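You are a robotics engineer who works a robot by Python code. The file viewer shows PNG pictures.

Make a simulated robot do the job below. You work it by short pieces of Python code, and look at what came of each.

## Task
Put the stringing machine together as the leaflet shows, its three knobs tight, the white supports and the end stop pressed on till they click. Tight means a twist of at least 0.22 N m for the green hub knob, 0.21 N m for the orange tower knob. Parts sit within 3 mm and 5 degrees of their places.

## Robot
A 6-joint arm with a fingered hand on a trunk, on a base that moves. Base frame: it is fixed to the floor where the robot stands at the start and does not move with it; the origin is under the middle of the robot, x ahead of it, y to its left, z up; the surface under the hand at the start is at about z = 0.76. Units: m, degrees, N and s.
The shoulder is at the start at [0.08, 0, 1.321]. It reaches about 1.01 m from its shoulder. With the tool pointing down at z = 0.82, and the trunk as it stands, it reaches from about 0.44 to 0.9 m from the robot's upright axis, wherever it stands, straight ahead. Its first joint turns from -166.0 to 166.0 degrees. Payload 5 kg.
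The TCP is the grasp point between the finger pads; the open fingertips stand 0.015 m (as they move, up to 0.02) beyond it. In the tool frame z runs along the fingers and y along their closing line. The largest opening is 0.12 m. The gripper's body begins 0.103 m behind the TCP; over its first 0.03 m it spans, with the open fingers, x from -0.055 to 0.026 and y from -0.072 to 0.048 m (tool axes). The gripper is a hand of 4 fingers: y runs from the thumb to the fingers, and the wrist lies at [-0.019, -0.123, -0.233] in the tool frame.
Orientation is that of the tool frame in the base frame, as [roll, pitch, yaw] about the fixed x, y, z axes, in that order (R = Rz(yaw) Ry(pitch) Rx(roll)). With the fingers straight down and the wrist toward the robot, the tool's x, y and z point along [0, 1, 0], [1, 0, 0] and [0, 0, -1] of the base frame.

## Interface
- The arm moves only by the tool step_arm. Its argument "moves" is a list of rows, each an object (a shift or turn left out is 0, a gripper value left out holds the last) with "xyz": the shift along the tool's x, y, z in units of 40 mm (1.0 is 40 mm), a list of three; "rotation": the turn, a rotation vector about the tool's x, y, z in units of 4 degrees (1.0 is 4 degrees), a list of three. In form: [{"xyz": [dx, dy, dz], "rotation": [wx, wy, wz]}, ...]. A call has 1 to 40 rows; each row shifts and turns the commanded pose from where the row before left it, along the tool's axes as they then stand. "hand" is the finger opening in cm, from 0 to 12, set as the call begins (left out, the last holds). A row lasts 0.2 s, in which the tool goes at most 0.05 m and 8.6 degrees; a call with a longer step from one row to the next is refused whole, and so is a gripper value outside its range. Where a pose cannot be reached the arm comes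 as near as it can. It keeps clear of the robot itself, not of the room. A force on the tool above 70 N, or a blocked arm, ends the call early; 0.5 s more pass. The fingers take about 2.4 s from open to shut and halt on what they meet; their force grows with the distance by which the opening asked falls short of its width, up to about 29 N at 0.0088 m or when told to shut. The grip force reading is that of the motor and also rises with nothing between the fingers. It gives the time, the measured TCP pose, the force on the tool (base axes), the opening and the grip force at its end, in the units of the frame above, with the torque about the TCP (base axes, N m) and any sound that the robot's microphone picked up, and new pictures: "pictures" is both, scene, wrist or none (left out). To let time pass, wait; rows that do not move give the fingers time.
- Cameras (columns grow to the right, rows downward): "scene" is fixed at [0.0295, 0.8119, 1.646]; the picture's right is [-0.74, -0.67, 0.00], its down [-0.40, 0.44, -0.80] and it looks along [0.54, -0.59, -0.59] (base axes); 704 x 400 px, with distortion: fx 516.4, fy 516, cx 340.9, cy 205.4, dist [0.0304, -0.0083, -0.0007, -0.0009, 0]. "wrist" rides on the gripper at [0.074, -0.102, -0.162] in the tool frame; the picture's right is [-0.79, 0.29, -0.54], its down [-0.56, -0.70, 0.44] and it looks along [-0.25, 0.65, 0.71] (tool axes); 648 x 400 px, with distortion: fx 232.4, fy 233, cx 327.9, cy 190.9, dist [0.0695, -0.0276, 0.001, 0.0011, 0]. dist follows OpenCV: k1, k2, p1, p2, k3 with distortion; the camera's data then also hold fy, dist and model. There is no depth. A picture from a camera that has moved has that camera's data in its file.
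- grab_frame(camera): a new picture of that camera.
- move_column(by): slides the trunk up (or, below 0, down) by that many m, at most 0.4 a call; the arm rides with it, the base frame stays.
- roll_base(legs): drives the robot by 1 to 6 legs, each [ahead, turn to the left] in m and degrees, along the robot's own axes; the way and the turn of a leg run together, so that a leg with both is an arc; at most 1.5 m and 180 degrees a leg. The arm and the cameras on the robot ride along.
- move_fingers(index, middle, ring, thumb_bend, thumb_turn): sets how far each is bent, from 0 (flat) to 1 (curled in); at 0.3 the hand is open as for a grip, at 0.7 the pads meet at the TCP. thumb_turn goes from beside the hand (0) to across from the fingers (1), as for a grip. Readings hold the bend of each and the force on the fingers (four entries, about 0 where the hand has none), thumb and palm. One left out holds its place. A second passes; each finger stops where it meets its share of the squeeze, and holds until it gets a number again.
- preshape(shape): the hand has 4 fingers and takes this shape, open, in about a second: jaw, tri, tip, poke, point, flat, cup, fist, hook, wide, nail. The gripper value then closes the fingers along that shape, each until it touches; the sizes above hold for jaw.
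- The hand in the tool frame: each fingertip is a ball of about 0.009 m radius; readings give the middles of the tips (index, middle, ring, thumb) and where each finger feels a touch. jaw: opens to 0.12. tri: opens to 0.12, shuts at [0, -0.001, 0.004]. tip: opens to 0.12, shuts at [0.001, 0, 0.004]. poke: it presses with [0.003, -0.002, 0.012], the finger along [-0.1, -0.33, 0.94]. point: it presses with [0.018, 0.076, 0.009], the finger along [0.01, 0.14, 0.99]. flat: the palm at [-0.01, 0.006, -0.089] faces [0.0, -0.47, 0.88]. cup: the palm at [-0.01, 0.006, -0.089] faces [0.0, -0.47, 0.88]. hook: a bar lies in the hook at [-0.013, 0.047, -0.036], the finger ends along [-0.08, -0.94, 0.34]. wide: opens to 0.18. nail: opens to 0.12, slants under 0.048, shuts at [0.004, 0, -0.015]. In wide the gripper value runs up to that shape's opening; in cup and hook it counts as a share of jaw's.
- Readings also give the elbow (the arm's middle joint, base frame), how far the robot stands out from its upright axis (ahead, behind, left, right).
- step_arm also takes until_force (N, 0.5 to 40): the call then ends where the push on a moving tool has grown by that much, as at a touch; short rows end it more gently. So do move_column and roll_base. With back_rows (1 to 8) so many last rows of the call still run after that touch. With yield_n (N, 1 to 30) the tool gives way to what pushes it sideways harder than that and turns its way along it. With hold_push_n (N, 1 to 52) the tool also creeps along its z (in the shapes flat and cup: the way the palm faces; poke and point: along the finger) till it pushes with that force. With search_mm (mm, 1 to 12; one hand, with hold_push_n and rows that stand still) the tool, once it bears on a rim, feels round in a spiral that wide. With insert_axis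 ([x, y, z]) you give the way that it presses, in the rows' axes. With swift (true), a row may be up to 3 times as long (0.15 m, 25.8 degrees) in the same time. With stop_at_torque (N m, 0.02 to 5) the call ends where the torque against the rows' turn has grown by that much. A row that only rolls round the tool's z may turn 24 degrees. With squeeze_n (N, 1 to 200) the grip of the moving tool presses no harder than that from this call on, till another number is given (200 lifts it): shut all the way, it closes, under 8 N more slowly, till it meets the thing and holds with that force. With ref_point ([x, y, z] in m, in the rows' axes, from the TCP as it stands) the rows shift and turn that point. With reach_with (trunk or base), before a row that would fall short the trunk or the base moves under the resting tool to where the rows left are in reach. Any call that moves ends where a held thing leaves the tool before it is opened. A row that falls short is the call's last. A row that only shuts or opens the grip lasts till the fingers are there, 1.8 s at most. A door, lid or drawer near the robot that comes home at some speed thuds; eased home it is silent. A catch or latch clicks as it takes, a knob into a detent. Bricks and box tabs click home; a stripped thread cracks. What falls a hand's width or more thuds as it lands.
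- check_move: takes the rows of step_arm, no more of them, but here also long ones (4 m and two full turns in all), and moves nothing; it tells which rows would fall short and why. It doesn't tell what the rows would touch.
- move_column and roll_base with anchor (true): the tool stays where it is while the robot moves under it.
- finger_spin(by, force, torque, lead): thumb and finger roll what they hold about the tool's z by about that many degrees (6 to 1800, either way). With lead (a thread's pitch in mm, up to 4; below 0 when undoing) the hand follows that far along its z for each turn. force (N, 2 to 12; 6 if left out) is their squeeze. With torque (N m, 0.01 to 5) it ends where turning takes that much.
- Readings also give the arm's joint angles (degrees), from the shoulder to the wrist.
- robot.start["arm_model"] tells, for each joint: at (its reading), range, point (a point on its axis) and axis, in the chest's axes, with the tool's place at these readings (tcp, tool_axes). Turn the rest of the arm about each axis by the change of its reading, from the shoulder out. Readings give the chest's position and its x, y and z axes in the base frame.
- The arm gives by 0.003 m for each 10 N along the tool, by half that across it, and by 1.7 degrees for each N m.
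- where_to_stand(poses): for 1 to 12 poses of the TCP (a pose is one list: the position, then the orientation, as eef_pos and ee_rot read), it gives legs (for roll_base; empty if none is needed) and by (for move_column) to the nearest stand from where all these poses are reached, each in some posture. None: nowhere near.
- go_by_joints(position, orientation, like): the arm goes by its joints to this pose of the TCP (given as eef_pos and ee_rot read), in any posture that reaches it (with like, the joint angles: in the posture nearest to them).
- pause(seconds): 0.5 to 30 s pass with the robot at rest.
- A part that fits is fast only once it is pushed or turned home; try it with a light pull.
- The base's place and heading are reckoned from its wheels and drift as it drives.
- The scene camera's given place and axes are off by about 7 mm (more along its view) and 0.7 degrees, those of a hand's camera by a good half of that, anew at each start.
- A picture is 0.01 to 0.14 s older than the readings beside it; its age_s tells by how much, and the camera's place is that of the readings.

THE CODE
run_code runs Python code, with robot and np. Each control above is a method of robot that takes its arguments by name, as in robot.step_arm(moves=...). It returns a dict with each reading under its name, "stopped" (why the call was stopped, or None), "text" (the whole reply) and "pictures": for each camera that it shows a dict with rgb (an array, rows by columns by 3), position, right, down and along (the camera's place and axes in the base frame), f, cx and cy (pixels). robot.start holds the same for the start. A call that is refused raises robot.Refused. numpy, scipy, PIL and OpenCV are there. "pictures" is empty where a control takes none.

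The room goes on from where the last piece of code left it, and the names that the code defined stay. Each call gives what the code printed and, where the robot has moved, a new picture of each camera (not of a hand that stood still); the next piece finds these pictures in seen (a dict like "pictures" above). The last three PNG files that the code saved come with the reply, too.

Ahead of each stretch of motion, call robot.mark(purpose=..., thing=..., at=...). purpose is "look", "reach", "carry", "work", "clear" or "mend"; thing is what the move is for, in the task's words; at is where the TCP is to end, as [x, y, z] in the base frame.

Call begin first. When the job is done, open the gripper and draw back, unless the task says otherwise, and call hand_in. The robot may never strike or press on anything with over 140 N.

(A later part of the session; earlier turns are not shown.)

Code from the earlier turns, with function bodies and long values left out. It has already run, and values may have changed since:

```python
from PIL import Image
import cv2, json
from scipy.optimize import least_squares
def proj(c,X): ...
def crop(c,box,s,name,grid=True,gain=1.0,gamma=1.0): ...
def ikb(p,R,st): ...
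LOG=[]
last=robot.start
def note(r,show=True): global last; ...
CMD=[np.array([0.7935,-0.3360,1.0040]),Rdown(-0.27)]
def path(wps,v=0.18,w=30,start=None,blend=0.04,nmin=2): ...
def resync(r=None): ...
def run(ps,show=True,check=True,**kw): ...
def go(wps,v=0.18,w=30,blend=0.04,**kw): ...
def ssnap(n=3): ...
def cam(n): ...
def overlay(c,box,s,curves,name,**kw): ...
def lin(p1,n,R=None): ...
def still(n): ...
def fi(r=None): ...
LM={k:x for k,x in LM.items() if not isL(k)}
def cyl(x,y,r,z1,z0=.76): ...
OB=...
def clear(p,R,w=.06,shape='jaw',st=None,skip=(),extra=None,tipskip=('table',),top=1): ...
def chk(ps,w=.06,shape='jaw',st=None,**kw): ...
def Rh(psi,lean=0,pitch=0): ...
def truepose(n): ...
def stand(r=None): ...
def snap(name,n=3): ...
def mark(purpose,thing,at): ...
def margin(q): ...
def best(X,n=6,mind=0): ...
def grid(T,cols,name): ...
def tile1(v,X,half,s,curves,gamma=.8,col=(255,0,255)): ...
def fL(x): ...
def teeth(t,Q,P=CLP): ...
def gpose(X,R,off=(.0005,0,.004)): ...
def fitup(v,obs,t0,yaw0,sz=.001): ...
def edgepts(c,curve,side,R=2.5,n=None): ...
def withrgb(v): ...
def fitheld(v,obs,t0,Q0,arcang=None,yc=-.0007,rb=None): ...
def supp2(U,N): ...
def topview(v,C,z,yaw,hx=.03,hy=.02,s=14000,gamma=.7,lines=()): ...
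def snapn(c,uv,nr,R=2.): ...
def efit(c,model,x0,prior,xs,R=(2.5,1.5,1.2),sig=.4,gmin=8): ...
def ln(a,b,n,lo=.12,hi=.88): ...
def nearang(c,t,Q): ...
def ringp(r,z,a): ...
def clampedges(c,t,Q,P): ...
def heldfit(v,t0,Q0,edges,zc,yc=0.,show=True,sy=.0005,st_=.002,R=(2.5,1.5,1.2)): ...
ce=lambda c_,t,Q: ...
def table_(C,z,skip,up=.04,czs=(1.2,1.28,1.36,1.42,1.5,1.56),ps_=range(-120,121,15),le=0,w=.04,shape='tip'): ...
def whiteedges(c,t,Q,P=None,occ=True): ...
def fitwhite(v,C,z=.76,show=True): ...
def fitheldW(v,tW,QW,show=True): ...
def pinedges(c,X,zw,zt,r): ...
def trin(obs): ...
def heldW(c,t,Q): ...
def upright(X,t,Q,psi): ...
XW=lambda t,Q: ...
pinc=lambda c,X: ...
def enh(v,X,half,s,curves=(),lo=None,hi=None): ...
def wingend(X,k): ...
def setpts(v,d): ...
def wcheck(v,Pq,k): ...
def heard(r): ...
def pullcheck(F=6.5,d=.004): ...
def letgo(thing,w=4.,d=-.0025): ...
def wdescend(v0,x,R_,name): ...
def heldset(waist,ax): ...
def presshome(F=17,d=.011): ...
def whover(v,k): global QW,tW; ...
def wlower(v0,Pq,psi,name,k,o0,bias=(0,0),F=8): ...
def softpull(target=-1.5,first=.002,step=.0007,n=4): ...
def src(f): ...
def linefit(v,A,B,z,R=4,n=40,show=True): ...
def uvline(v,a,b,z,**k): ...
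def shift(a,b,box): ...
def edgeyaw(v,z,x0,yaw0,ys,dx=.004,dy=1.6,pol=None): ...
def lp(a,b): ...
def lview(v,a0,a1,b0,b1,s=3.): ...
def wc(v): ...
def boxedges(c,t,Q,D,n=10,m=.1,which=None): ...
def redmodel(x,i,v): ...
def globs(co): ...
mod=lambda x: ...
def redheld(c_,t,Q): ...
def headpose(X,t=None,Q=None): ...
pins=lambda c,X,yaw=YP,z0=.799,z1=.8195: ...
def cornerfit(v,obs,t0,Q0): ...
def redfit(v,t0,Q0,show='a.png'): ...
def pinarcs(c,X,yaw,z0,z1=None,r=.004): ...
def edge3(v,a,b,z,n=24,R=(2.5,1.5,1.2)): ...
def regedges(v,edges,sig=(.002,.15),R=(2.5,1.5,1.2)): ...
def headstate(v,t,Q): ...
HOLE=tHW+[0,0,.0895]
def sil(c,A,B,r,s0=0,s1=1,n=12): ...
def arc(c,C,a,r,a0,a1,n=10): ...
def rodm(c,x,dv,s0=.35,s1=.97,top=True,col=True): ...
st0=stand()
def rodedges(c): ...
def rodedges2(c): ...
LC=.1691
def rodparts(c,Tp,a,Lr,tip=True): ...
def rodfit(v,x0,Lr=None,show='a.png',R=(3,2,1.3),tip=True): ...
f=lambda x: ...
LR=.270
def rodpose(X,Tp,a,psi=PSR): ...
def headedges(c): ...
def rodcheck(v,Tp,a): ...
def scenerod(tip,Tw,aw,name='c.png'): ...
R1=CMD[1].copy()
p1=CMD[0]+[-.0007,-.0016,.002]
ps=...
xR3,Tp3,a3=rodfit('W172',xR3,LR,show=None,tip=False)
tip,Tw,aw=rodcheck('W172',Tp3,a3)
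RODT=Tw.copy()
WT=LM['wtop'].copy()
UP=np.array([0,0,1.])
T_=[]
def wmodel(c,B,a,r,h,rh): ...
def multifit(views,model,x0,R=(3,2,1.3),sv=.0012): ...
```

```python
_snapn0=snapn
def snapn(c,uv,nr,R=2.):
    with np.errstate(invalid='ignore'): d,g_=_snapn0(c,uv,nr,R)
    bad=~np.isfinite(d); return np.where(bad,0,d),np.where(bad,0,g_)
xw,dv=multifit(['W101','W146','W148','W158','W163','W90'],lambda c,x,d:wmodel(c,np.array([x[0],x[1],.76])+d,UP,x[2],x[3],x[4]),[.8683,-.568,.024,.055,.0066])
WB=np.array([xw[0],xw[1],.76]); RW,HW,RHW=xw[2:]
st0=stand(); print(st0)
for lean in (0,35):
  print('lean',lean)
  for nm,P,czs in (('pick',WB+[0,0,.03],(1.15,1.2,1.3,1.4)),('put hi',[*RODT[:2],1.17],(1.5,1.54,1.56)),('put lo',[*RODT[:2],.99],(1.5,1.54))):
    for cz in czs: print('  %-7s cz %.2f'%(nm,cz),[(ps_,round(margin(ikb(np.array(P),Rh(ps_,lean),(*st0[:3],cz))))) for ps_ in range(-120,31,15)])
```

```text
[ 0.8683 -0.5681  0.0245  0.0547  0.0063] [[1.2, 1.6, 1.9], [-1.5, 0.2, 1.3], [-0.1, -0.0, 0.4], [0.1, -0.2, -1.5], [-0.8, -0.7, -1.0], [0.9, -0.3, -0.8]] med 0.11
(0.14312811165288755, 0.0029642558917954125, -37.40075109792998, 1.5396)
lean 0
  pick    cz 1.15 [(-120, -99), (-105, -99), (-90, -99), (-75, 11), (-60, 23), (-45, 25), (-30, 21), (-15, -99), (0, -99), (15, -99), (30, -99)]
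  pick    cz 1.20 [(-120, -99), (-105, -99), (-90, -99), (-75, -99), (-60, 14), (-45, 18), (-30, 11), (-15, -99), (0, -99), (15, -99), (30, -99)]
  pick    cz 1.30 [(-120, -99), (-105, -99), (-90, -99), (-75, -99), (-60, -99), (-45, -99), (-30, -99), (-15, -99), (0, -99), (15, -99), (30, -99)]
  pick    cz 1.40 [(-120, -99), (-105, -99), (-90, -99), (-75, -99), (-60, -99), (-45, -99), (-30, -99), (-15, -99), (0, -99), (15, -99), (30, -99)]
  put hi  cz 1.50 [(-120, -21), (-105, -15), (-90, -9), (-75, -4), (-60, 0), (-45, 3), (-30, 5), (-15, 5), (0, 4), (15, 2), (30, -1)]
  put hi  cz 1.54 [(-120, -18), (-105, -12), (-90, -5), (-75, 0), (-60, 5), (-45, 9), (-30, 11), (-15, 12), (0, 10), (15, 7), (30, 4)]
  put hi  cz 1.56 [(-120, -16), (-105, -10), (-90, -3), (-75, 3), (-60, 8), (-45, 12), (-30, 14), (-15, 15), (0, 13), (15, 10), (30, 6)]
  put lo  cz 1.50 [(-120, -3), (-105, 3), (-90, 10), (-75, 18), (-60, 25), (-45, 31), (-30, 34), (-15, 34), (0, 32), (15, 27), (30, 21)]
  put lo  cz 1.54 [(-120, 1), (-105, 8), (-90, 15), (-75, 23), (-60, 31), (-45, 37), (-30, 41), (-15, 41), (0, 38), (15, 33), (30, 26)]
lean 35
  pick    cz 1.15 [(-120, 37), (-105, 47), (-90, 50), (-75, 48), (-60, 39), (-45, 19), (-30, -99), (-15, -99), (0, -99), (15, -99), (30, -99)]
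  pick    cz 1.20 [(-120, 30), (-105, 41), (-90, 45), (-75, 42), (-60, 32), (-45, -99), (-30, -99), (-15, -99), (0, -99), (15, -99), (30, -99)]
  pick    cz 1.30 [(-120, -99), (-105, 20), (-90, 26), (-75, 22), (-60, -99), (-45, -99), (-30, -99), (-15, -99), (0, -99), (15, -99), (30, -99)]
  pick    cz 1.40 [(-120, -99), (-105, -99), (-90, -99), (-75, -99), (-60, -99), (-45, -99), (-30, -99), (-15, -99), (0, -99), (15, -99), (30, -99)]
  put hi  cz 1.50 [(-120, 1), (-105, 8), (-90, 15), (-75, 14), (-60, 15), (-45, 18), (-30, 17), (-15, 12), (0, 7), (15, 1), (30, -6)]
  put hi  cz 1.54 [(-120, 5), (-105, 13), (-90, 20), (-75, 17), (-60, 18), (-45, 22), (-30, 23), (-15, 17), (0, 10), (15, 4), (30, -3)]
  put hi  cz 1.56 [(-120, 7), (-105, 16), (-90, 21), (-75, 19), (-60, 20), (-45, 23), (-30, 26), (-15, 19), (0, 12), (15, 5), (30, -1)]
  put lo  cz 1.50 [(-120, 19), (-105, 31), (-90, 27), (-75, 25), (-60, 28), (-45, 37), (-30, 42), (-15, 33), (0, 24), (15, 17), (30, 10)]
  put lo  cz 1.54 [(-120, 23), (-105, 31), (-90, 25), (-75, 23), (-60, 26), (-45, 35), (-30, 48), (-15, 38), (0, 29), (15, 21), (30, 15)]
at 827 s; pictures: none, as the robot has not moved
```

```python
print(len(LOG),type(LOG[0]), list(LOG[0]) if isinstance(LOG[0],dict) else LOG[0])
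for r_ in LOG:
    if isinstance(r_,dict) and r_.get('finger_force',0)>8 and (r_['t']<150 or 268<r_['t']<410 or 610<r_['t']<660):
        print(round(r_['t'],1),r_.get('shape'),'w',r_['width'],'ff',r_['finger_force'],'F',r_.get('mean force',r_['wrist_force']),'z',r_['eef_pos'][2],'ffs',r_['finger forces'])
```

```text
266 <class 'dict'> ['stopped', 'text', 't', 'eef_pos', 'ee_rot', 'wrist_force', 'wrist_torque', 'width', 'finger_force', 'shape', 'bend', 'finger forces', 'fingertips', 'joint angles', 'elbow', 'trunk travel left (down, up)', 'robot x, y, heading', 'stands out', 'chest position', 'chest axes']
32.1 tri w 0.0445 ff 9.9 F [-1.63, 0.8, 8.27] z 0.7752 ffs [0.8, 0.7, 0.1, 0.0, 9.3, 0.1]
60.6 nail w 0.0419 ff 11.2 F [0.2, 0.27, -0.96] z 0.7599 ffs [9.1, 0.1, 0.1, 0.0, 9.2, 0.0]
61.9 nail w 0.0418 ff 11.0 F [-0.17, 0.21, -0.75] z 0.7629 ffs [8.9, 0.1, 0.1, 0.0, 8.9, 0.0]
62.8 nail w 0.0422 ff 10.2 F [1.1, -0.1, 0.5] z 0.7595 ffs [10.3, 0.0, 0.0, 0.0, 10.5, 0.1]
66.7 nail w 0.0418 ff 10.0 F [-0.21, 0.03, 1.44] z 0.7596 ffs [9.4, 0.0, 0.0, 0.0, 9.4, 0.0]
68.1 nail w 0.0406 ff 10.0 F [-0.02, 0.02, -1.53] z 0.7656 ffs [8.8, 0.1, 0.0, 0.0, 8.8, 0.0]
73.8 nail w 0.0408 ff 9.9 F [0.6, -0.1, -0.1] z 0.8691 ffs [10.1, 0.1, 0.0, 0.0, 10.1, 0.0]
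75.7 nail w 0.0408 ff 10.4 F [-0.2, -0.4, -1.2] z 0.8669 ffs [10.0, 0.1, 0.1, 0.1, 10.0, 0.0]
76.5 nail w 0.0408 ff 10.1 F [-0.3, -0.3, -1.1] z 0.8618 ffs [9.9, 0.0, 0.1, 0.0, 9.9, 0.1]
79.0 nail w 0.041 ff 10.4 F [0.4, 1.0, 0.1] z 0.8409 ffs [10.5, 0.0, 0.0, 0.0, 9.0, 0.0]
81.9 nail w 0.0412 ff 10.2 F [1.5, -0.7, 0.7] z 0.8142 ffs [11.1, 0.3, 0.0, 0.1, 9.5, 0.1]
100.5 tri w 0.0 ff 19.7 F [0.97, 1.43, 0.22] z 0.8325 ffs [7.6, 9.3, 0.0, 0.1, 19.3, 0.1]
102.8 tri w 0.0 ff 19.6 F [-0.5, 5.9, 0.6] z 0.8299 ffs [0.8, 10.4, 0.1, 0.1, 0.0, 0.0]
107.8 tri w 0.0 ff 20.4 F [-1.3, 5.5, -1.1] z 0.826 ffs [0.0, 0.1, 0.0, 0.0, 4.8, 0.1]
119.6 tri w 0.0461 ff 29.1 F [1.82, -0.07, 2.31] z 0.7756 ffs [15.0, 14.9, 0.0, 0.0, 26.3, 0.0]
122.1 tri w 0.044 ff 29.1 F [-0.01, 0.29, -15.46] z 0.7909 ffs [13.3, 12.6, 0.0, 0.1, 26.0, 0.0]
127.4 tri w 0.0439 ff 29.3 F [0.2, 0.1, -15.3] z 0.9061 ffs [13.1, 12.6, 0.0, 0.1, 25.9, 0.0]
129.2 tri w 0.044 ff 28.6 F [0.5, 1.1, -14.9] z 0.9057 ffs [13.2, 12.7, 0.0, 0.0, 26.4, 0.0]
131.2 tri w 0.044 ff 28.8 F [-0.2, 0.9, -14.7] z 0.903 ffs [13.5, 12.7, 0.0, 0.0, 26.3, 0.0]
132.6 tri w 0.044 ff 28.8 F [-0.6, 0.1, -14.9] z 0.9076 ffs [13.5, 12.4, 0.0, 0.0, 26.5, 0.1]
137.9 tri w 0.0431 ff 29.1 F [-0.3, 0.9, -15.9] z 0.895 ffs [13.6, 13.1, 0.1, 0.0, 26.8, 0.0]
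140.1 tri w 0.0431 ff 28.8 F [-1.0, -1.4, -15.6] z 0.8885 ffs [13.7, 13.0, 0.0, 0.0, 27.0, 0.0]
143.0 tri w 0.0431 ff 28.8 F [-0.2, 1.8, -15.8] z 0.8588 ffs [14.0, 12.7, 0.0, 0.0, 27.1, 0.0]
143.5 tri w 0.0431 ff 29.7 F [-0.05, 0.91, -15.6] z 0.8589 ffs [14.1, 12.6, 0.0, 0.1, 27.1, 0.0]
146.4 tri w 0.043 ff 29.0 F [0.0, 1.0, -11.3] z 0.8421 ffs [13.7, 13.3, 0.0, 0.0, 26.9, 0.0]
147.5 tri w 0.0434 ff 29.3 F [0.97, 1.09, -6.45] z 0.8418 ffs [14.1, 13.7, 0.0, 0.0, 26.8, 0.0]
290.2 tri w 0.0356 ff 16.0 F [0.55, -0.55, 0.08] z 0.8168 ffs [7.9, 7.6, 0.0, 0.1, 14.4, 0.1]
295.1 tri w 0.0348 ff 15.8 F [0.0, 0.1, -3.6] z 1.0203 ffs [7.5, 7.0, 0.0, 0.0, 14.4, 0.0]
296.2 tri w 0.032 ff 25.5 F [-0.4, -0.2, -4.0] z 1.0096 ffs [12.8, 11.2, 0.0, 0.0, 24.1, 0.0]
301.3 tri w 0.0318 ff 26.0 F [-0.1, 0.4, -0.7] z 0.9053 ffs [13.9, 11.5, 0.0, 0.1, 25.3, 0.1]
316.4 tri w 0.0459 ff 26.1 F [0.21, 0.32, 0.13] z 0.8131 ffs [12.3, 12.1, 0.0, 0.0, 23.6, 0.1]
319.7 tri w 0.0456 ff 27.0 F [0.2, -0.1, -3.0] z 1.052 ffs [11.9, 11.7, 0.1, 0.0, 23.8, 0.0]
325.4 tri w 0.0453 ff 26.2 F [-0.5, 0.2, -4.1] z 1.0225 ffs [11.8, 11.4, 0.0, 0.1, 23.3, 0.1]
326.6 tri w 0.0453 ff 26.2 F [-0.2, -0.1, -3.8] z 0.9985 ffs [11.7, 11.2, 0.1, 0.1, 23.0, 0.0]
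332.2 tri w 0.0456 ff 26.6 F [-0.1, -0.2, -2.1] z 0.896 ffs [12.4, 12.0, 0.1, 0.0, 23.9, 0.0]
345.3 tri w 0.0458 ff 25.6 F [0.1, 0.34, 2.66] z 0.7745 ffs [12.6, 13.1, 0.0, 0.0, 26.3, 0.1]
346.3 tri w 0.0451 ff 23.9 F [0.8, 0.6, -3.4] z 0.7937 ffs [11.3, 11.6, 0.1, 0.1, 22.9, 0.0]
348.4 tri w 0.0451 ff 23.7 F [0.0, -0.1, -2.4] z 0.9184 ffs [11.3, 11.5, 0.0, 0.0, 22.9, 0.0]
351.4 tri w 0.0451 ff 23.2 F [0.5, 0.2, -2.8] z 0.9357 ffs [11.1, 11.5, 0.0, 0.0, 22.6, 0.0]
366.2 tri w 0.0451 ff 23.1 F [0.2, -1.2, -2.8] z 0.9362 ffs [11.6, 9.6, 0.0, 0.1, 21.2, 0.0]
368.7 tri w 0.045 ff 23.0 F [0.0, 0.0, -3.9] z 0.9673 ffs [10.5, 10.8, 0.0, 0.0, 21.3, 0.1]
369.8 tri w 0.045 ff 23.1 F [0.3, 0.4, -2.8] z 0.9641 ffs [10.4, 10.9, 0.0, 0.0, 21.5, 0.0]
371.1 tri w 0.0449 ff 22.9 F [-0.9, 0.4, -3.3] z 0.9565 ffs [10.7, 10.8, 0.1, 0.0, 21.7, 0.0]
373.6 tri w 0.0451 ff 24.8 F [0.2, 0.6, -2.5] z 0.9394 ffs [11.8, 11.6, 0.0, 0.0, 23.6, 0.0]
375.6 tri w 0.0451 ff 25.1 F [0.2, -1.0, 2.0] z 0.9283 ffs [12.2, 12.1, 0.0, 0.0, 23.8, 0.0]
392.8 tri w 0.0467 ff 25.7 F [0.97, 1.46, 3.45] z 0.7754 ffs [13.8, 13.1, 0.1, 0.0, 24.4, 0.1]
396.7 tri w 0.0459 ff 25.6 F [0.2, 0.9, -3.0] z 1.0396 ffs [11.3, 13.5, 0.0, 0.1, 24.8, 0.0]
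400.9 tri w 0.0455 ff 24.2 F [-0.3, -1.1, -2.9] z 0.9666 ffs [11.0, 12.4, 0.1, 0.1, 23.6, 0.1]
401.9 tri w 0.0455 ff 24.7 F [-0.2, 0.4, -2.6] z 0.9607 ffs [11.4, 11.4, 0.0, 0.0, 22.8, 0.0]
405.1 tri w 0.0456 ff 25.0 F [-0.1, 1.1, -0.1] z 0.9275 ffs [11.5, 12.4, 0.1, 0.0, 23.5, 0.0]
615.0 tip w 0.0117 ff 19.8 F [-0.14, -0.15, 0.03] z 0.8351 ffs [19.1, 0.0, 0.1, 0.0, 19.3, 0.1]
618.7 tip w 0.0117 ff 19.9 F [-0.3, 0.3, -1.4] z 1.0939 ffs [18.8, 0.1, 0.1, 0.1, 18.8, 0.0]
624.6 tip w 0.011 ff 19.6 F [0.8, -0.3, -1.3] z 0.9768 ffs [18.3, 0.1, 0.0, 0.0, 18.3, 0.0]
626.2 tip w 0.0109 ff 19.6 F [-0.2, -0.6, 0.2] z 0.9495 ffs [18.3, 0.1, 0.1, 0.0, 18.2, 0.0]
629.0 tip w 0.0106 ff 20.2 F [-0.9, 0.2, 1.0] z 0.9181 ffs [18.3, 0.0, 0.1, 0.0, 18.2, 0.0]
629.7 tip w 0.0106 ff 19.7 F [0.8, 0.4, 3.4] z 0.9179 ffs [18.8, 0.0, 0.0, 0.1, 18.4, 0.0]
641.0 tip w 0.0147 ff 19.9 F [0.04, 0.13, 0.26] z 0.8369 ffs [17.8, 0.0, 0.1, 0.0, 17.9, 0.1]
644.5 tip w 0.0154 ff 19.5 F [-0.1, -0.2, -0.4] z 0.9762 ffs [18.4, 0.1, 0.0, 0.0, 18.3, 0.1]
646.1 tip w 0.0154 ff 20.3 F [-0.3, 0.0, -0.8] z 0.9554 ffs [18.3, 0.0, 0.1, 0.0, 18.3, 0.1]
649.0 tip w 0.012 ff 20.3 F [-0.2, -0.7, 1.2] z 0.9272 ffs [15.6, 0.0, 0.0, 0.1, 15.5, 0.1]
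650.0 tip w 0.012 ff 20.3 F [1.3, 0.5, 2.4] z 0.9271 ffs [15.6, 0.0, 0.0, 0.0, 15.3, 0.1]
at 827 s; pictures: none, as the robot has not moved
```

```python
OB['rod']=cyl(*RODT[:2],.008,1.13,.889); OB['collar']=cyl(*HOLE[:2],.013,.96,.947); OB['weight']=cyl(*WB[:2],.025,.815)
LEAN=35; PSW=-80; DZ=.30
Gw=gpose(WB+[0,0,.028],Rh(PSW,LEAN),off=(.001,0,.004)); print(Gw[0])
stl=(*st0[:3],st0[3]-DZ)
print('pick',clear(*Gw,.07,'tip',st=stl,top=4,tipskip=()))
Hw=(Gw[0]+[0,0,.05],Gw[1])
for d_ in (0,.1,.2,.3): print(d_,clear(Hw[0]+[0,0,d_],Hw[1],.075,'tip',st=(*st0[:3],stl[3]+d_),top=3))
CMD[0],CMD[1]=truepose('W172'); p0,R0=CMD[0].copy(),CMD[1].copy()
ps=path([(p0-R0[:,0]*.045+[0,0,.008],R0),(Hw[0]+[0,0,DZ],Hw[1])],v=.18,w=30,blend=.03); chk(ps,.04,'tip'); chk(ps[3:],.075,'tip')
```

```text
[ 0.8652 -0.5686  0.7907]
pick ([(0.009, 'weight', 'tip'), (0.017, 'table', 'tip'), (0.126, 'drum', 'fore'), (0.127, 'red', 'fore')], np.float64(38.876657560967715))
0 ([(0.021, 'weight', 'tip'), (0.091, 'table', 'curl'), (0.132, 'collar', 'fore')], np.float64(46.014110941746054))
0.1 ([(0.114, 'weight', 'tip'), (0.134, 'rod', 'fore'), (0.168, 'leaflet', 'tip')], np.float64(46.014110941746054))
0.2 ([(0.146, 'rod', 'fore'), (0.197, 'leaflet', 'tip'), (0.213, 'weight', 'tip')], np.float64(46.01411094174611))
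0.3 ([(0.199, 'rod', 'fore'), (0.233, 'leaflet', 'tip'), (0.299, 'wall', 'tip')], np.float64(46.014110941746054))
rows 15 min joint margin 26 at 1 [(0.012, 'rod', 'tip', 0), (0.126, 'collar', 'tip', 0), (0.196, 'red', 'tip', 0), (0.23, 'leaflet', 'tip', 10)]
rows 12 min joint margin 28 at 0 [(0.049, 'rod', 'tip', 0), (0.144, 'collar', 'tip', 0), (0.207, 'red', 'tip', 0), (0.226, 'leaflet', 'tip', 8)]
at 827 s; pictures: none, as the robot has not moved
```

```python
mark('clear','rod',p0-R0[:,0]*.045+[0,0,.008])
r=run(still(3),hand=7.2,show=False); print(r['width'],r.get('heard'),r['wrist_force']); fi()
snap('W173',5); regedges('W173',headedges(cam('W173')))
def rodworld(c,x,lo=.05,hi=.55):
    "rod standing in the head: x = top offset (2), dz"
    Tp=np.array([HOLE[0]+x[0],HOLE[1]+x[1],1.1285+x[2]]); a=HOLE-[0,0,.012]-Tp; a/=np.linalg.norm(a); C=Tp+a*LC
    return sil(c,Tp,Tp+a*LR,.006,lo,hi,14)+[arc(c,Tp+a*.0012,a,.0056,110,250,7),arc(c,C,a,.0118,-130,-40,6),arc(c,C,a,.0118,40,130,6)]
c=wc('W173'); x,sd,E,m=efit(c,lambda x:rodworld(c,x),[RODT[0]-HOLE[0],RODT[1]-HOLE[1],0],lambda x:np.r_[x[:2]/.01,x[2]/.001],[.001]*3,R=(5,3,2,1.3),gmin=6); print((x*1e3).round(1),(sd*1e3).round(1),m)
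overlay(c,(225,200,385,320),8,rodworld(c,x),'a.png',gamma=.6); xrod=x
```

```text
{'mean force': [0.02, -0.09, 0.14], "joints allow a turn about the tool's z of": [70.0, -90.0]}
0.0688 None [0.3, -0.2, -1.0]
   tips [-0.0009, 0.0451, 0.0047] [-0.0103, -0.0035, -0.0548] [0.0003, -0.0461, 0.003] forces [0.0, 0.1, 0.1, 0.0, 0.1, 0.1] bend [0.46, 0.93, 0.95, 0.48, 1.0]
reg W173 [-0.2  0.  -1.6] [-0.02  0.01 -0.01] med 0.16
[ 0.1 -0.4 -1.2] [0.7 1.3 1.3] 0.24986864864019698
at 830 s; pictures: scene, wrist, a.png
```

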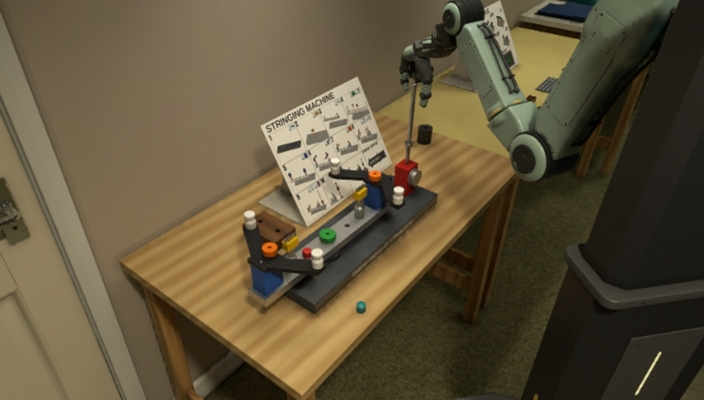

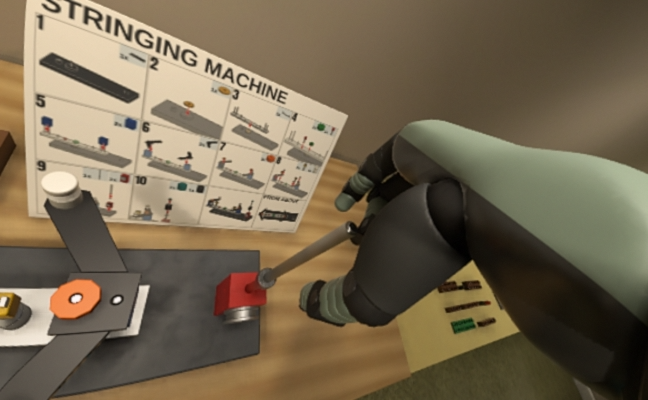

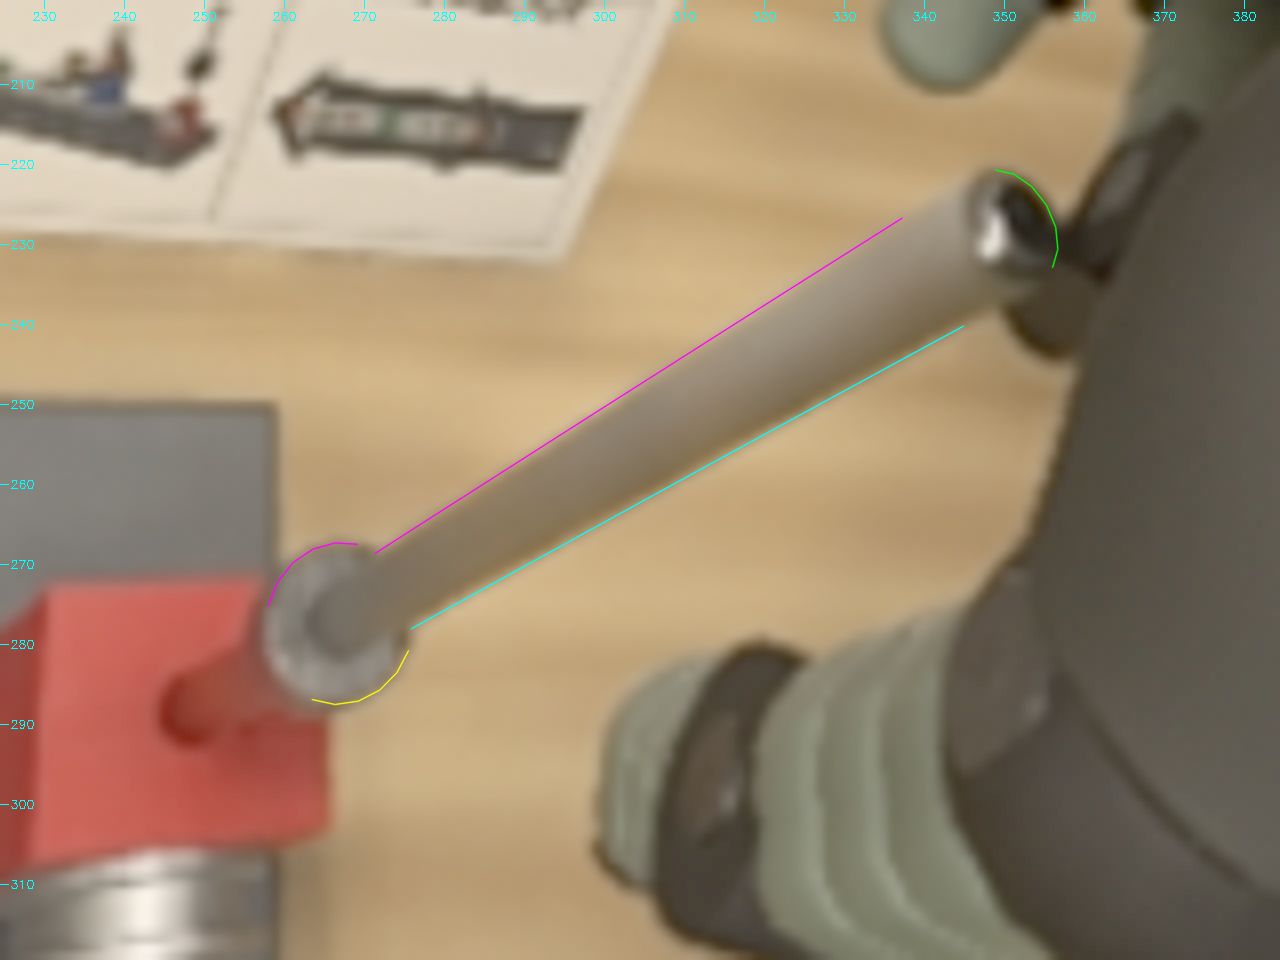

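```python
mark('reach','black weight',Gw[0])
r=run(ps); print(stand(),last['trunk travel left (down, up)'])
S174=ssnap(8)
dz=(Hw[0][2]+.005)-last['eef_pos'][2]; print(dz)
r=robot.move_column(by=float(dz)); note(r); resync(); print(stand())
snap('W174',4); c=wc('W174')
overlay(c,(250,190,400,340),6,wmodel(c,WB,UP,RW,HW,RHW),'a.png',gamma=.5);
```

```text
t 833.7 pos [0.864, -0.577, 1.1384] rot [180.0, -35.1, 9.6] F [-0.3, 0.0, 0.1] T [0.0, -0.01, 0.0] w 0.0689 ff 0.0 q [3.7, 44.5, 0.0, 59.3, -1.4, -54.6, 51.2] stop None
{"joints allow a turn about the tool's z of": [50.0, -70.0]}
   meas-cmd mm [ 2.7 -0.7 -2.3] deg [ 0.02 -0.1   0.1 ]
(0.14292899078159396, 0.002862516623981749, -37.40075109792998, 1.5397) [-0.819, 0.021]
-0.2926969682591951
t 837.9 pos [0.8627, -0.5774, 0.8489] rot [180.0, -35.1, 9.6] F [-0.1, 0.6, -0.7] T [0.03, 0.02, 0.0] w 0.0689 ff 0.0 q [3.7, 44.7, 0.0, 59.0, -1.4, -54.5, 51.2] stop None
(0.14362547806468842, 0.003268602162369674, -37.40075109792998, 1.2465)
at 838 s; pictures: scene, wrist, a.png
```

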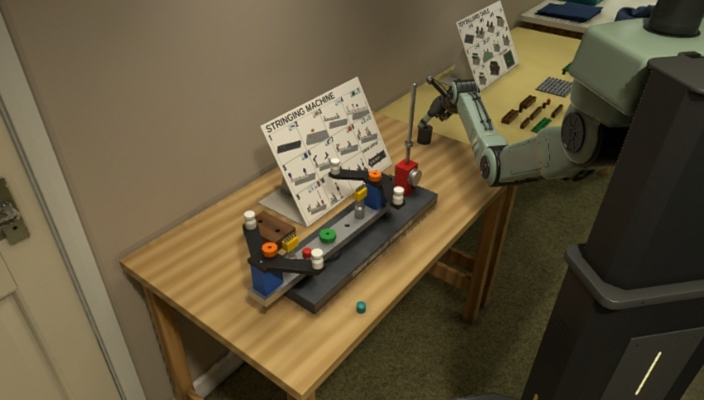

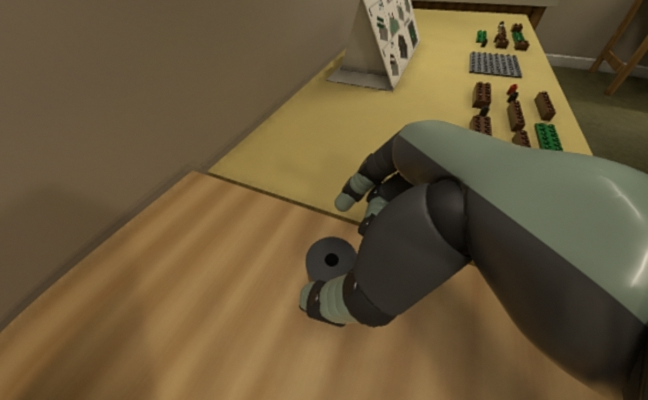

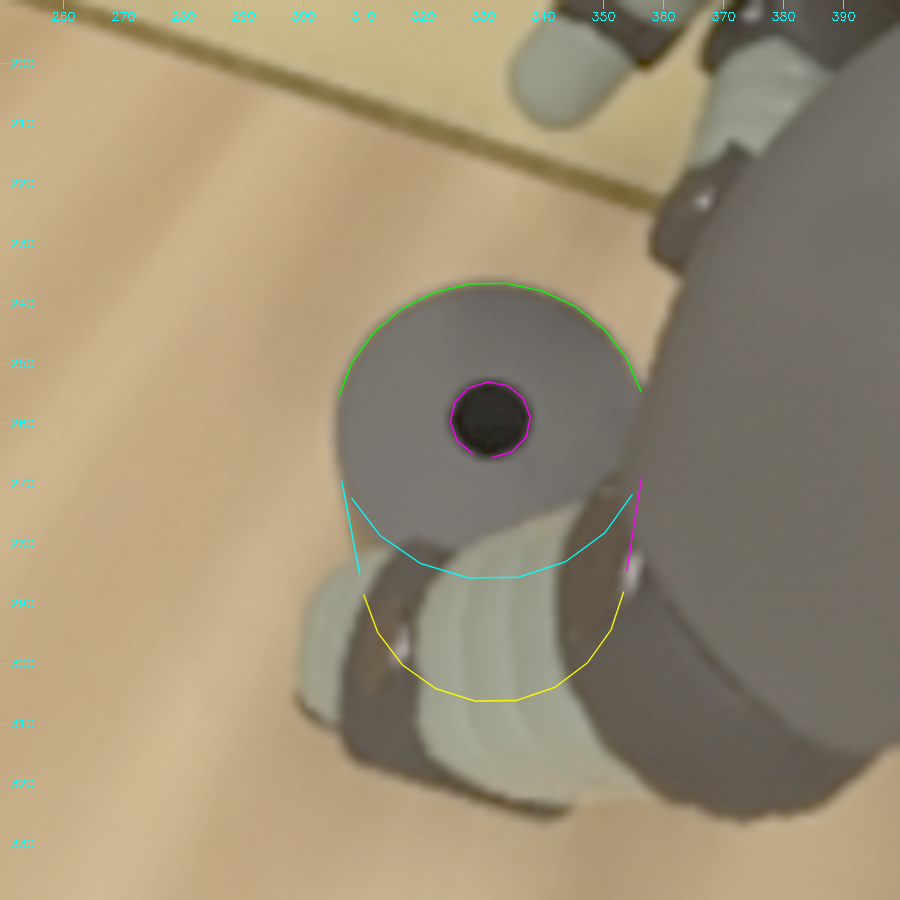

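```python
c=cam('W174'); Tt=WB+[0,0,HW]
regedges('W174',[arc(c,Tt,UP,RW,-250,-60,20) if proj(c,arc(c,Tt,UP,RW,-80,-79,2))[0,0]<330 else arc(c,Tt,UP,RW,60,250,20),arc(c,Tt,UP,RHW,0,335,12)])
CMD[0],CMD[1]=truepose('W174')
Gw=gpose(WB+[0,0,.029],Rh(PSW,LEAN),off=(.001,-.0006,.004)); print(Gw[0]-CMD[0])
r=go([Gw],v=.06); snap('W175',4); c=cam('W175')
regedges('W175',[arc(c,Tt,UP,RW,-235,-50,20) if proj(c,arc(c,Tt,UP,RW,-80,-79,2))[0,0]<330 else arc(c,Tt,UP,RW,50,235,20),arc(c,Tt,UP,RHW,0,335,12)])
p,R=truepose('W175'); print('grip point in tool',(R.T@(WB+[0,0,.029]-p)).round(4))
c=wc('W175'); overlay(c,(270,180,400,320),7,wmodel(c,WB,UP,RW,HW,RHW),'a.png',gamma=.5);
```

```text
reg W174 [ 0.5 -1.  -2.3] [ 0. -0.  0.] med 0.09
[-0.0024  0.0017 -0.054 ]
t 839.8 pos [0.862, -0.5743, 0.7927] rot [179.9, -35.1, 9.7] F [-0.9, 0.6, 0.3] T [0.03, -0.02, 0.0] w 0.0689 ff 0.1 q [3.7, 43.4, 0.0, 52.3, -1.6, -46.4, 51.4] stop None
{"joints allow a turn about the tool's z of": [40.0, -50.0]}
   meas-cmd mm [0.6 2.5 1. ] deg [-0.06 -0.11  0.14]
reg W175 [ 1.7 -2.5 -3.5] [ 0.01 -0.02  0.01] med 0.09
grip point in tool [ 0.0014 -0.0006  0.0024]
at 840 s; pictures: scene, wrist, a.png
```

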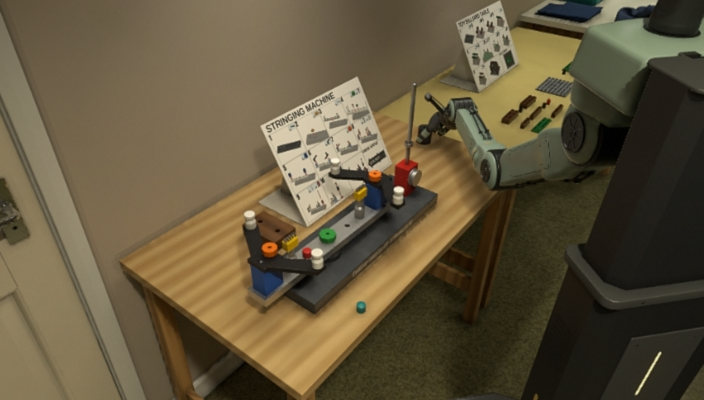

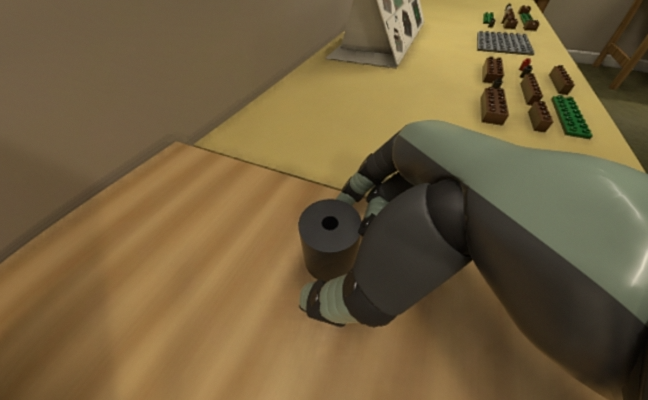

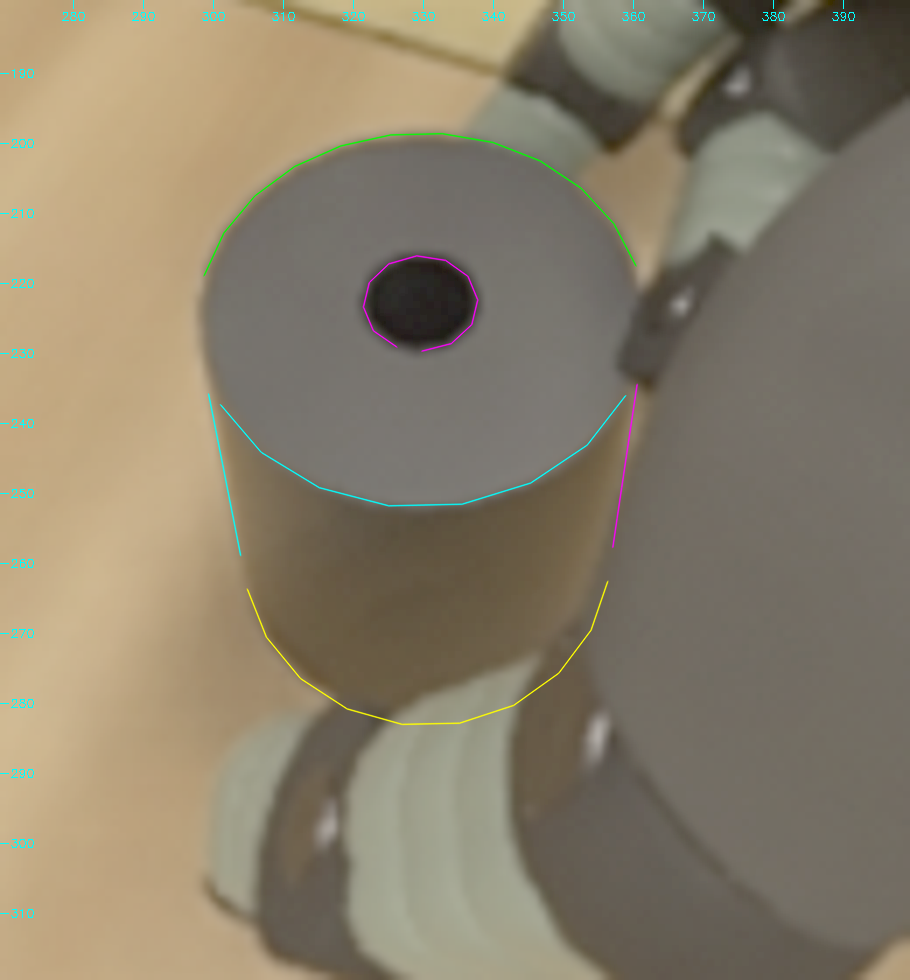

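```python
r=run(still(6),hand=0,squeeze_n=200); fi(); snap('W176',4)
p,R=truepose('W175'); tK=R.T@(WB-p); aK=R.T@UP
def wparts(c,B,a):
    T_=B+a*HW; s_=sil(c,B,T_,RW,.05,.9,10); left=s_[0] if proj(c,s_[0])[0,0]<proj(c,s_[1])[0,0] else s_[1]
    sg=1 if proj(c,arc(c,T_,a,RW,80,81,2))[0,0]<proj(c,T_)[0,0] else -1
    return [left,arc(c,T_,a,RW,sg*85,sg*245,20),arc(c,T_,a,RHW,0,335,12),arc(c,T_,a,RW,-sg*40,sg*60,10),arc(c,B,a,RW,sg*55,sg*80,4)]
def wfit(v,B0,a0,show='a.png',R=(3,2,1.3)):
    c_=withrgb(v); e1=np.array([0,1.,0]); e1-=a0*(e1@a0); e1/=np.linalg.norm(e1); e2=np.cross(a0,e1)
    def un(x): a=a0+x[3]*e1+x[4]*e2; a/=np.linalg.norm(a); return B0+a0*.027+x[:3]-a*.027,a
    pr=lambda x:np.r_[((un(x)[0]+un(x)[1]*.027)[1]+.0005)/.0008,x[:3]/.005,x[3:]/.1]
    x,sd,E,m=efit(c_,lambda x:wparts(c_,*un(x)),np.zeros(5),pr,[.001]*3+[.01]*2,R=R,gmin=5); B,a=un(x)
    print(v,'shift',(x[:3]*1e3).round(1),'along %.1f'%(x[:3]@a0*1e3),'tilt',np.degrees(x[3:]).round(1),'sd',(sd[:3]*1e3).round(1),np.degrees(sd[3:]).round(1),'med %.2f'%m,'mid',(B+a*.027).round(4),'lean %.1f'%np.degrees(np.arctan2(a[0],-a[2])))
    if show: overlay(c_,(280,180,380,300),8,wparts(c_,B,a),show,gamma=.5)
    return B,a
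wfit('W175',tK,aK,None); tK,aK=wfit('W176',tK,aK)
```

```text
t 842.2 pos [0.8604, -0.575, 0.7932] rot [-179.9, -35.1, 9.5] F [-1.0, 0.7, 0.0] T [0.07, 0.02, 0.01] w 0.0425 ff 28.9 q [3.8, 43.5, 0.0, 52.1, -1.5, -46.4, 51.4] stop None
{'mean force': [-0.15, -0.02, -0.06], 'touch': [[0.0016, 0.0262, 0.0053], None, None, [0.0012, -0.0234, 0.0045]], "joints allow a turn about the tool's z of": [40.0, -50.0]}
   meas-cmd mm [-1.   1.8  1.5] deg [ 0.1  -0.08  0.06]
   tips [-0.0001, 0.0325, 0.0046] [-0.0109, -0.0039, -0.0671] [-0.0003, -0.0296, 0.003] forces [26.1, 0.1, 0.0, 0.0, 25.0, 0.0] bend [0.54, 1.0, 1.0, 0.56, 1.0]
W175 shift [-0.1 -0.  -0. ] along -0.1 tilt [0.2 0.2] sd [0.1 0.5 0.6] [0.4 0.4] med 0.12 mid [ 0.0001 -0.0006  0.004 ] lean 35.4
W176 shift [ 0.7 -0.8 -0.5] along 0.8 tilt [0.2 0.1] sd [0.2 0.6 0.7] [0.4 0.4] med 0.13 mid [ 0.0009 -0.0014  0.0035] lean 35.3
at 842 s; pictures: scene, wrist, a.png
```

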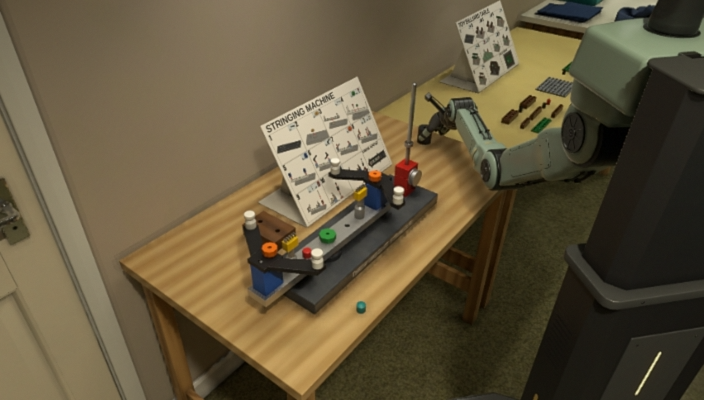

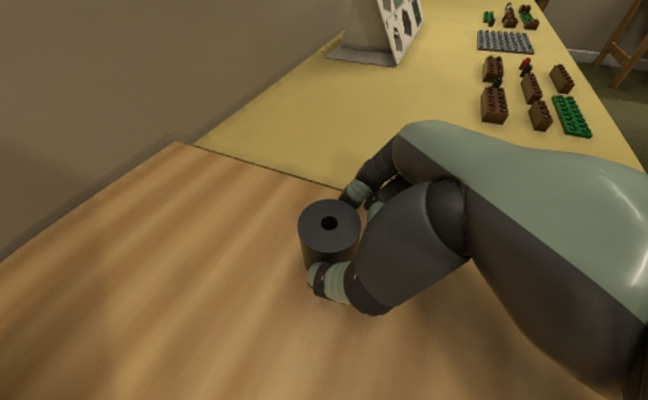

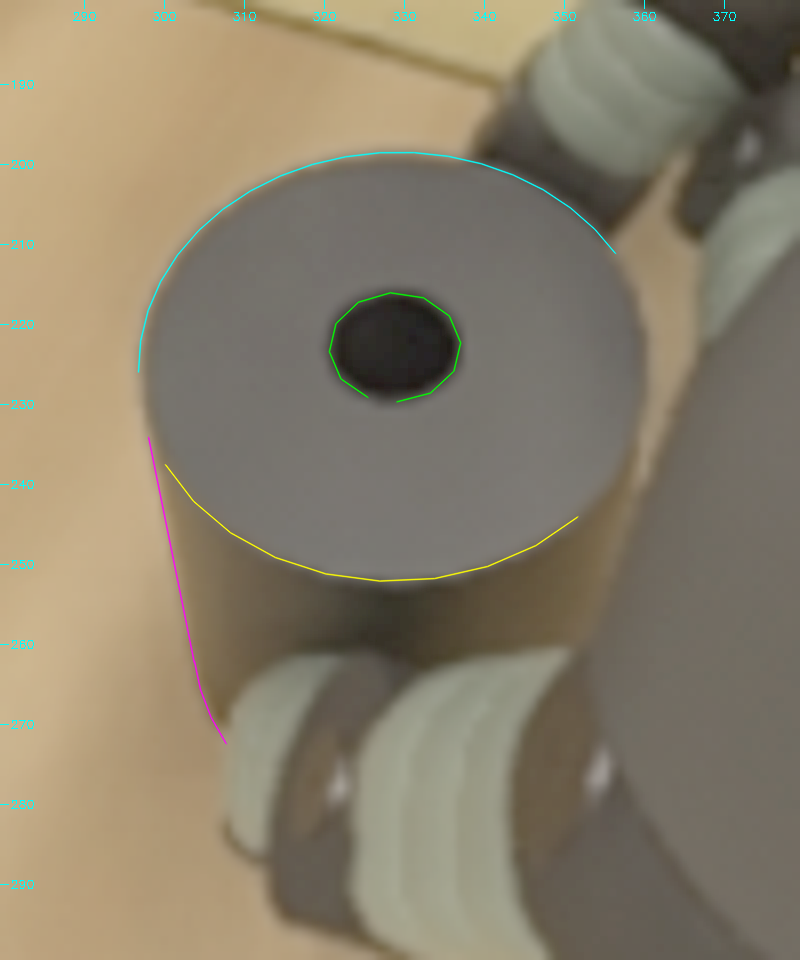

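```python
mark('carry','black weight',[*HOLE[:2],.99])
r=robot.move_column(by=.03); note(r); resync(); fi(); snap('W177',4); t_,a_=wfit('W177',tK,aK)
```

```text
t 843.6 pos [0.862, -0.5754, 0.8265] rot [-179.9, -35.0, 9.6] F [0.2, -0.1, 0.9] T [0.03, 0.0, 0.02] w 0.0152 ff 0.1 q [3.7, 43.7, 0.0, 52.3, -1.5, -47.0, 51.4] stop the held thing left the tool; the commanded pose is now the measured one
   tips [0.0011, 0.0176, 0.0047] [-0.0111, -0.005, -0.0547] [0.0, -0.0159, 0.0032] forces [0.1, 0.1, 0.0, 0.0, 0.0, 0.1] bend [0.64, 0.93, 0.95, 0.65, 1.0]
W177 shift [-3.2  0.1  1.7] along -3.2 tilt [-0.3 -1.9] sd [0.4 1.  1.3] [0.7 0.7] med 0.79 mid [-0.0023 -0.0013  0.0053] lean 33.4
at 844 s; pictures: scene, wrist, a.png
```

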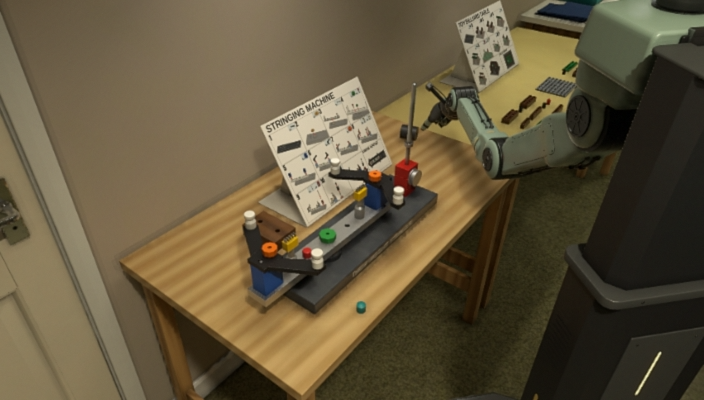

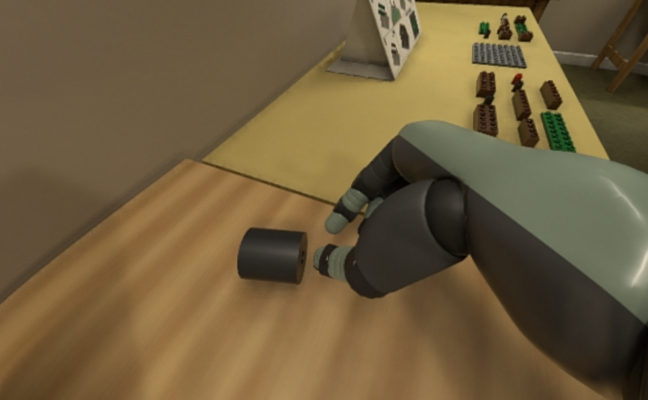

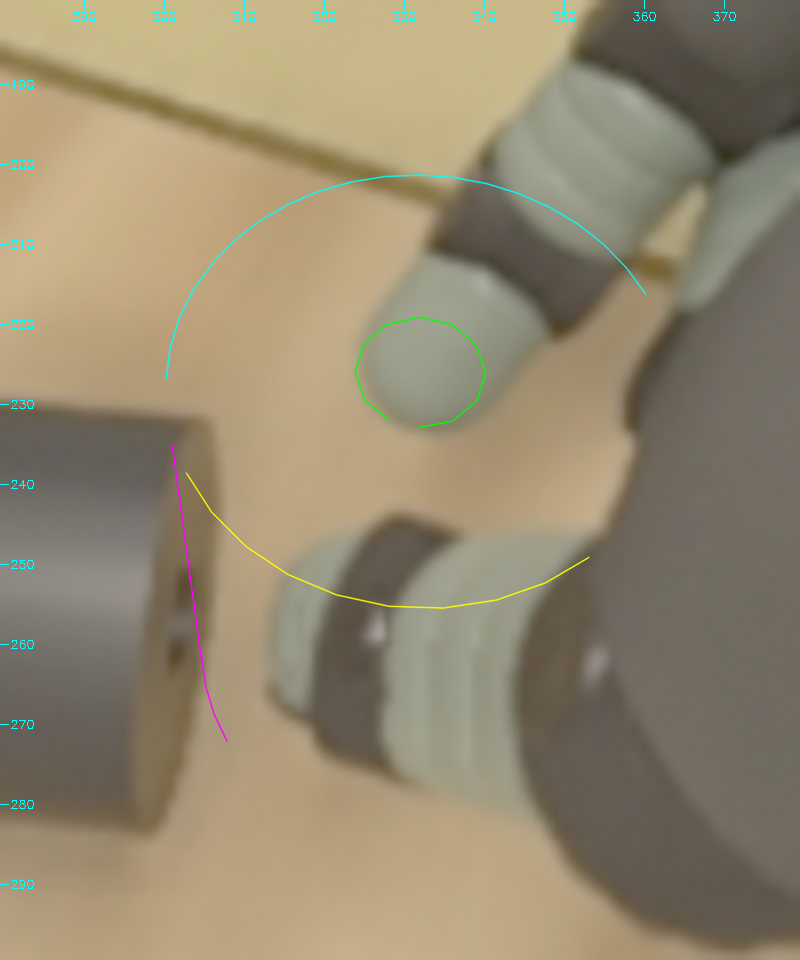

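```python
snap('W178',3); S178=ssnap(4)
a=crop(withrgb('W177'),(200,190,380,330),5,None,gamma=.6); b=crop(withrgb('W178'),(200,190,380,330),5,None,gamma=.6)
Image.fromarray(np.hstack([a,b])).save('a.png'); crop(S178,(370,90,470,170),9,'b.png',gamma=.7)
print(last['text'][:1500])
```

```text
t: 843.6
eef_pos: [0.862, -0.5754, 0.8265]
ee_rot: [-179.9, -35.0, 9.6]
wrist_force: [0.2, -0.1, 0.9]
wrist_torque: [0.03, 0.0, 0.02]
width: 0.0152
finger_force: 0.1
shape: tip
bend: [0.64, 0.93, 0.95, 0.65, 1.0]
finger forces: [0.1, 0.1, 0.0, 0.0, 0.0, 0.1]
fingertips: [[0.0011, 0.0176, 0.0047], [-0.0111, -0.005, -0.0547], [-0.032, -0.0077, -0.0653], [0.0, -0.0159, 0.0032]]
joint angles: [3.7, 43.7, 0.0, 52.3, -1.5, -47.0, 51.4]
elbow: [0.4387, -0.2551, 1.0072]
trunk travel left (down, up): [-0.557, 0.283]
robot x, y, heading: [0.1445, 0.001, -38.1]
stands out: [0.954, 0.296, 0.338, 0.338]
chest position: [0.1431, 0.0013, 1.2781]
chest axes: [[0.7891, -0.6143, 0.0001], [0.6143, 0.7891, 0.0], [-0.0001, 0.0001, 1.0]]
stopped: the held thing left the tool; the commanded pose is now the measured one
at 844 s; pictures: a.png, b.png
```

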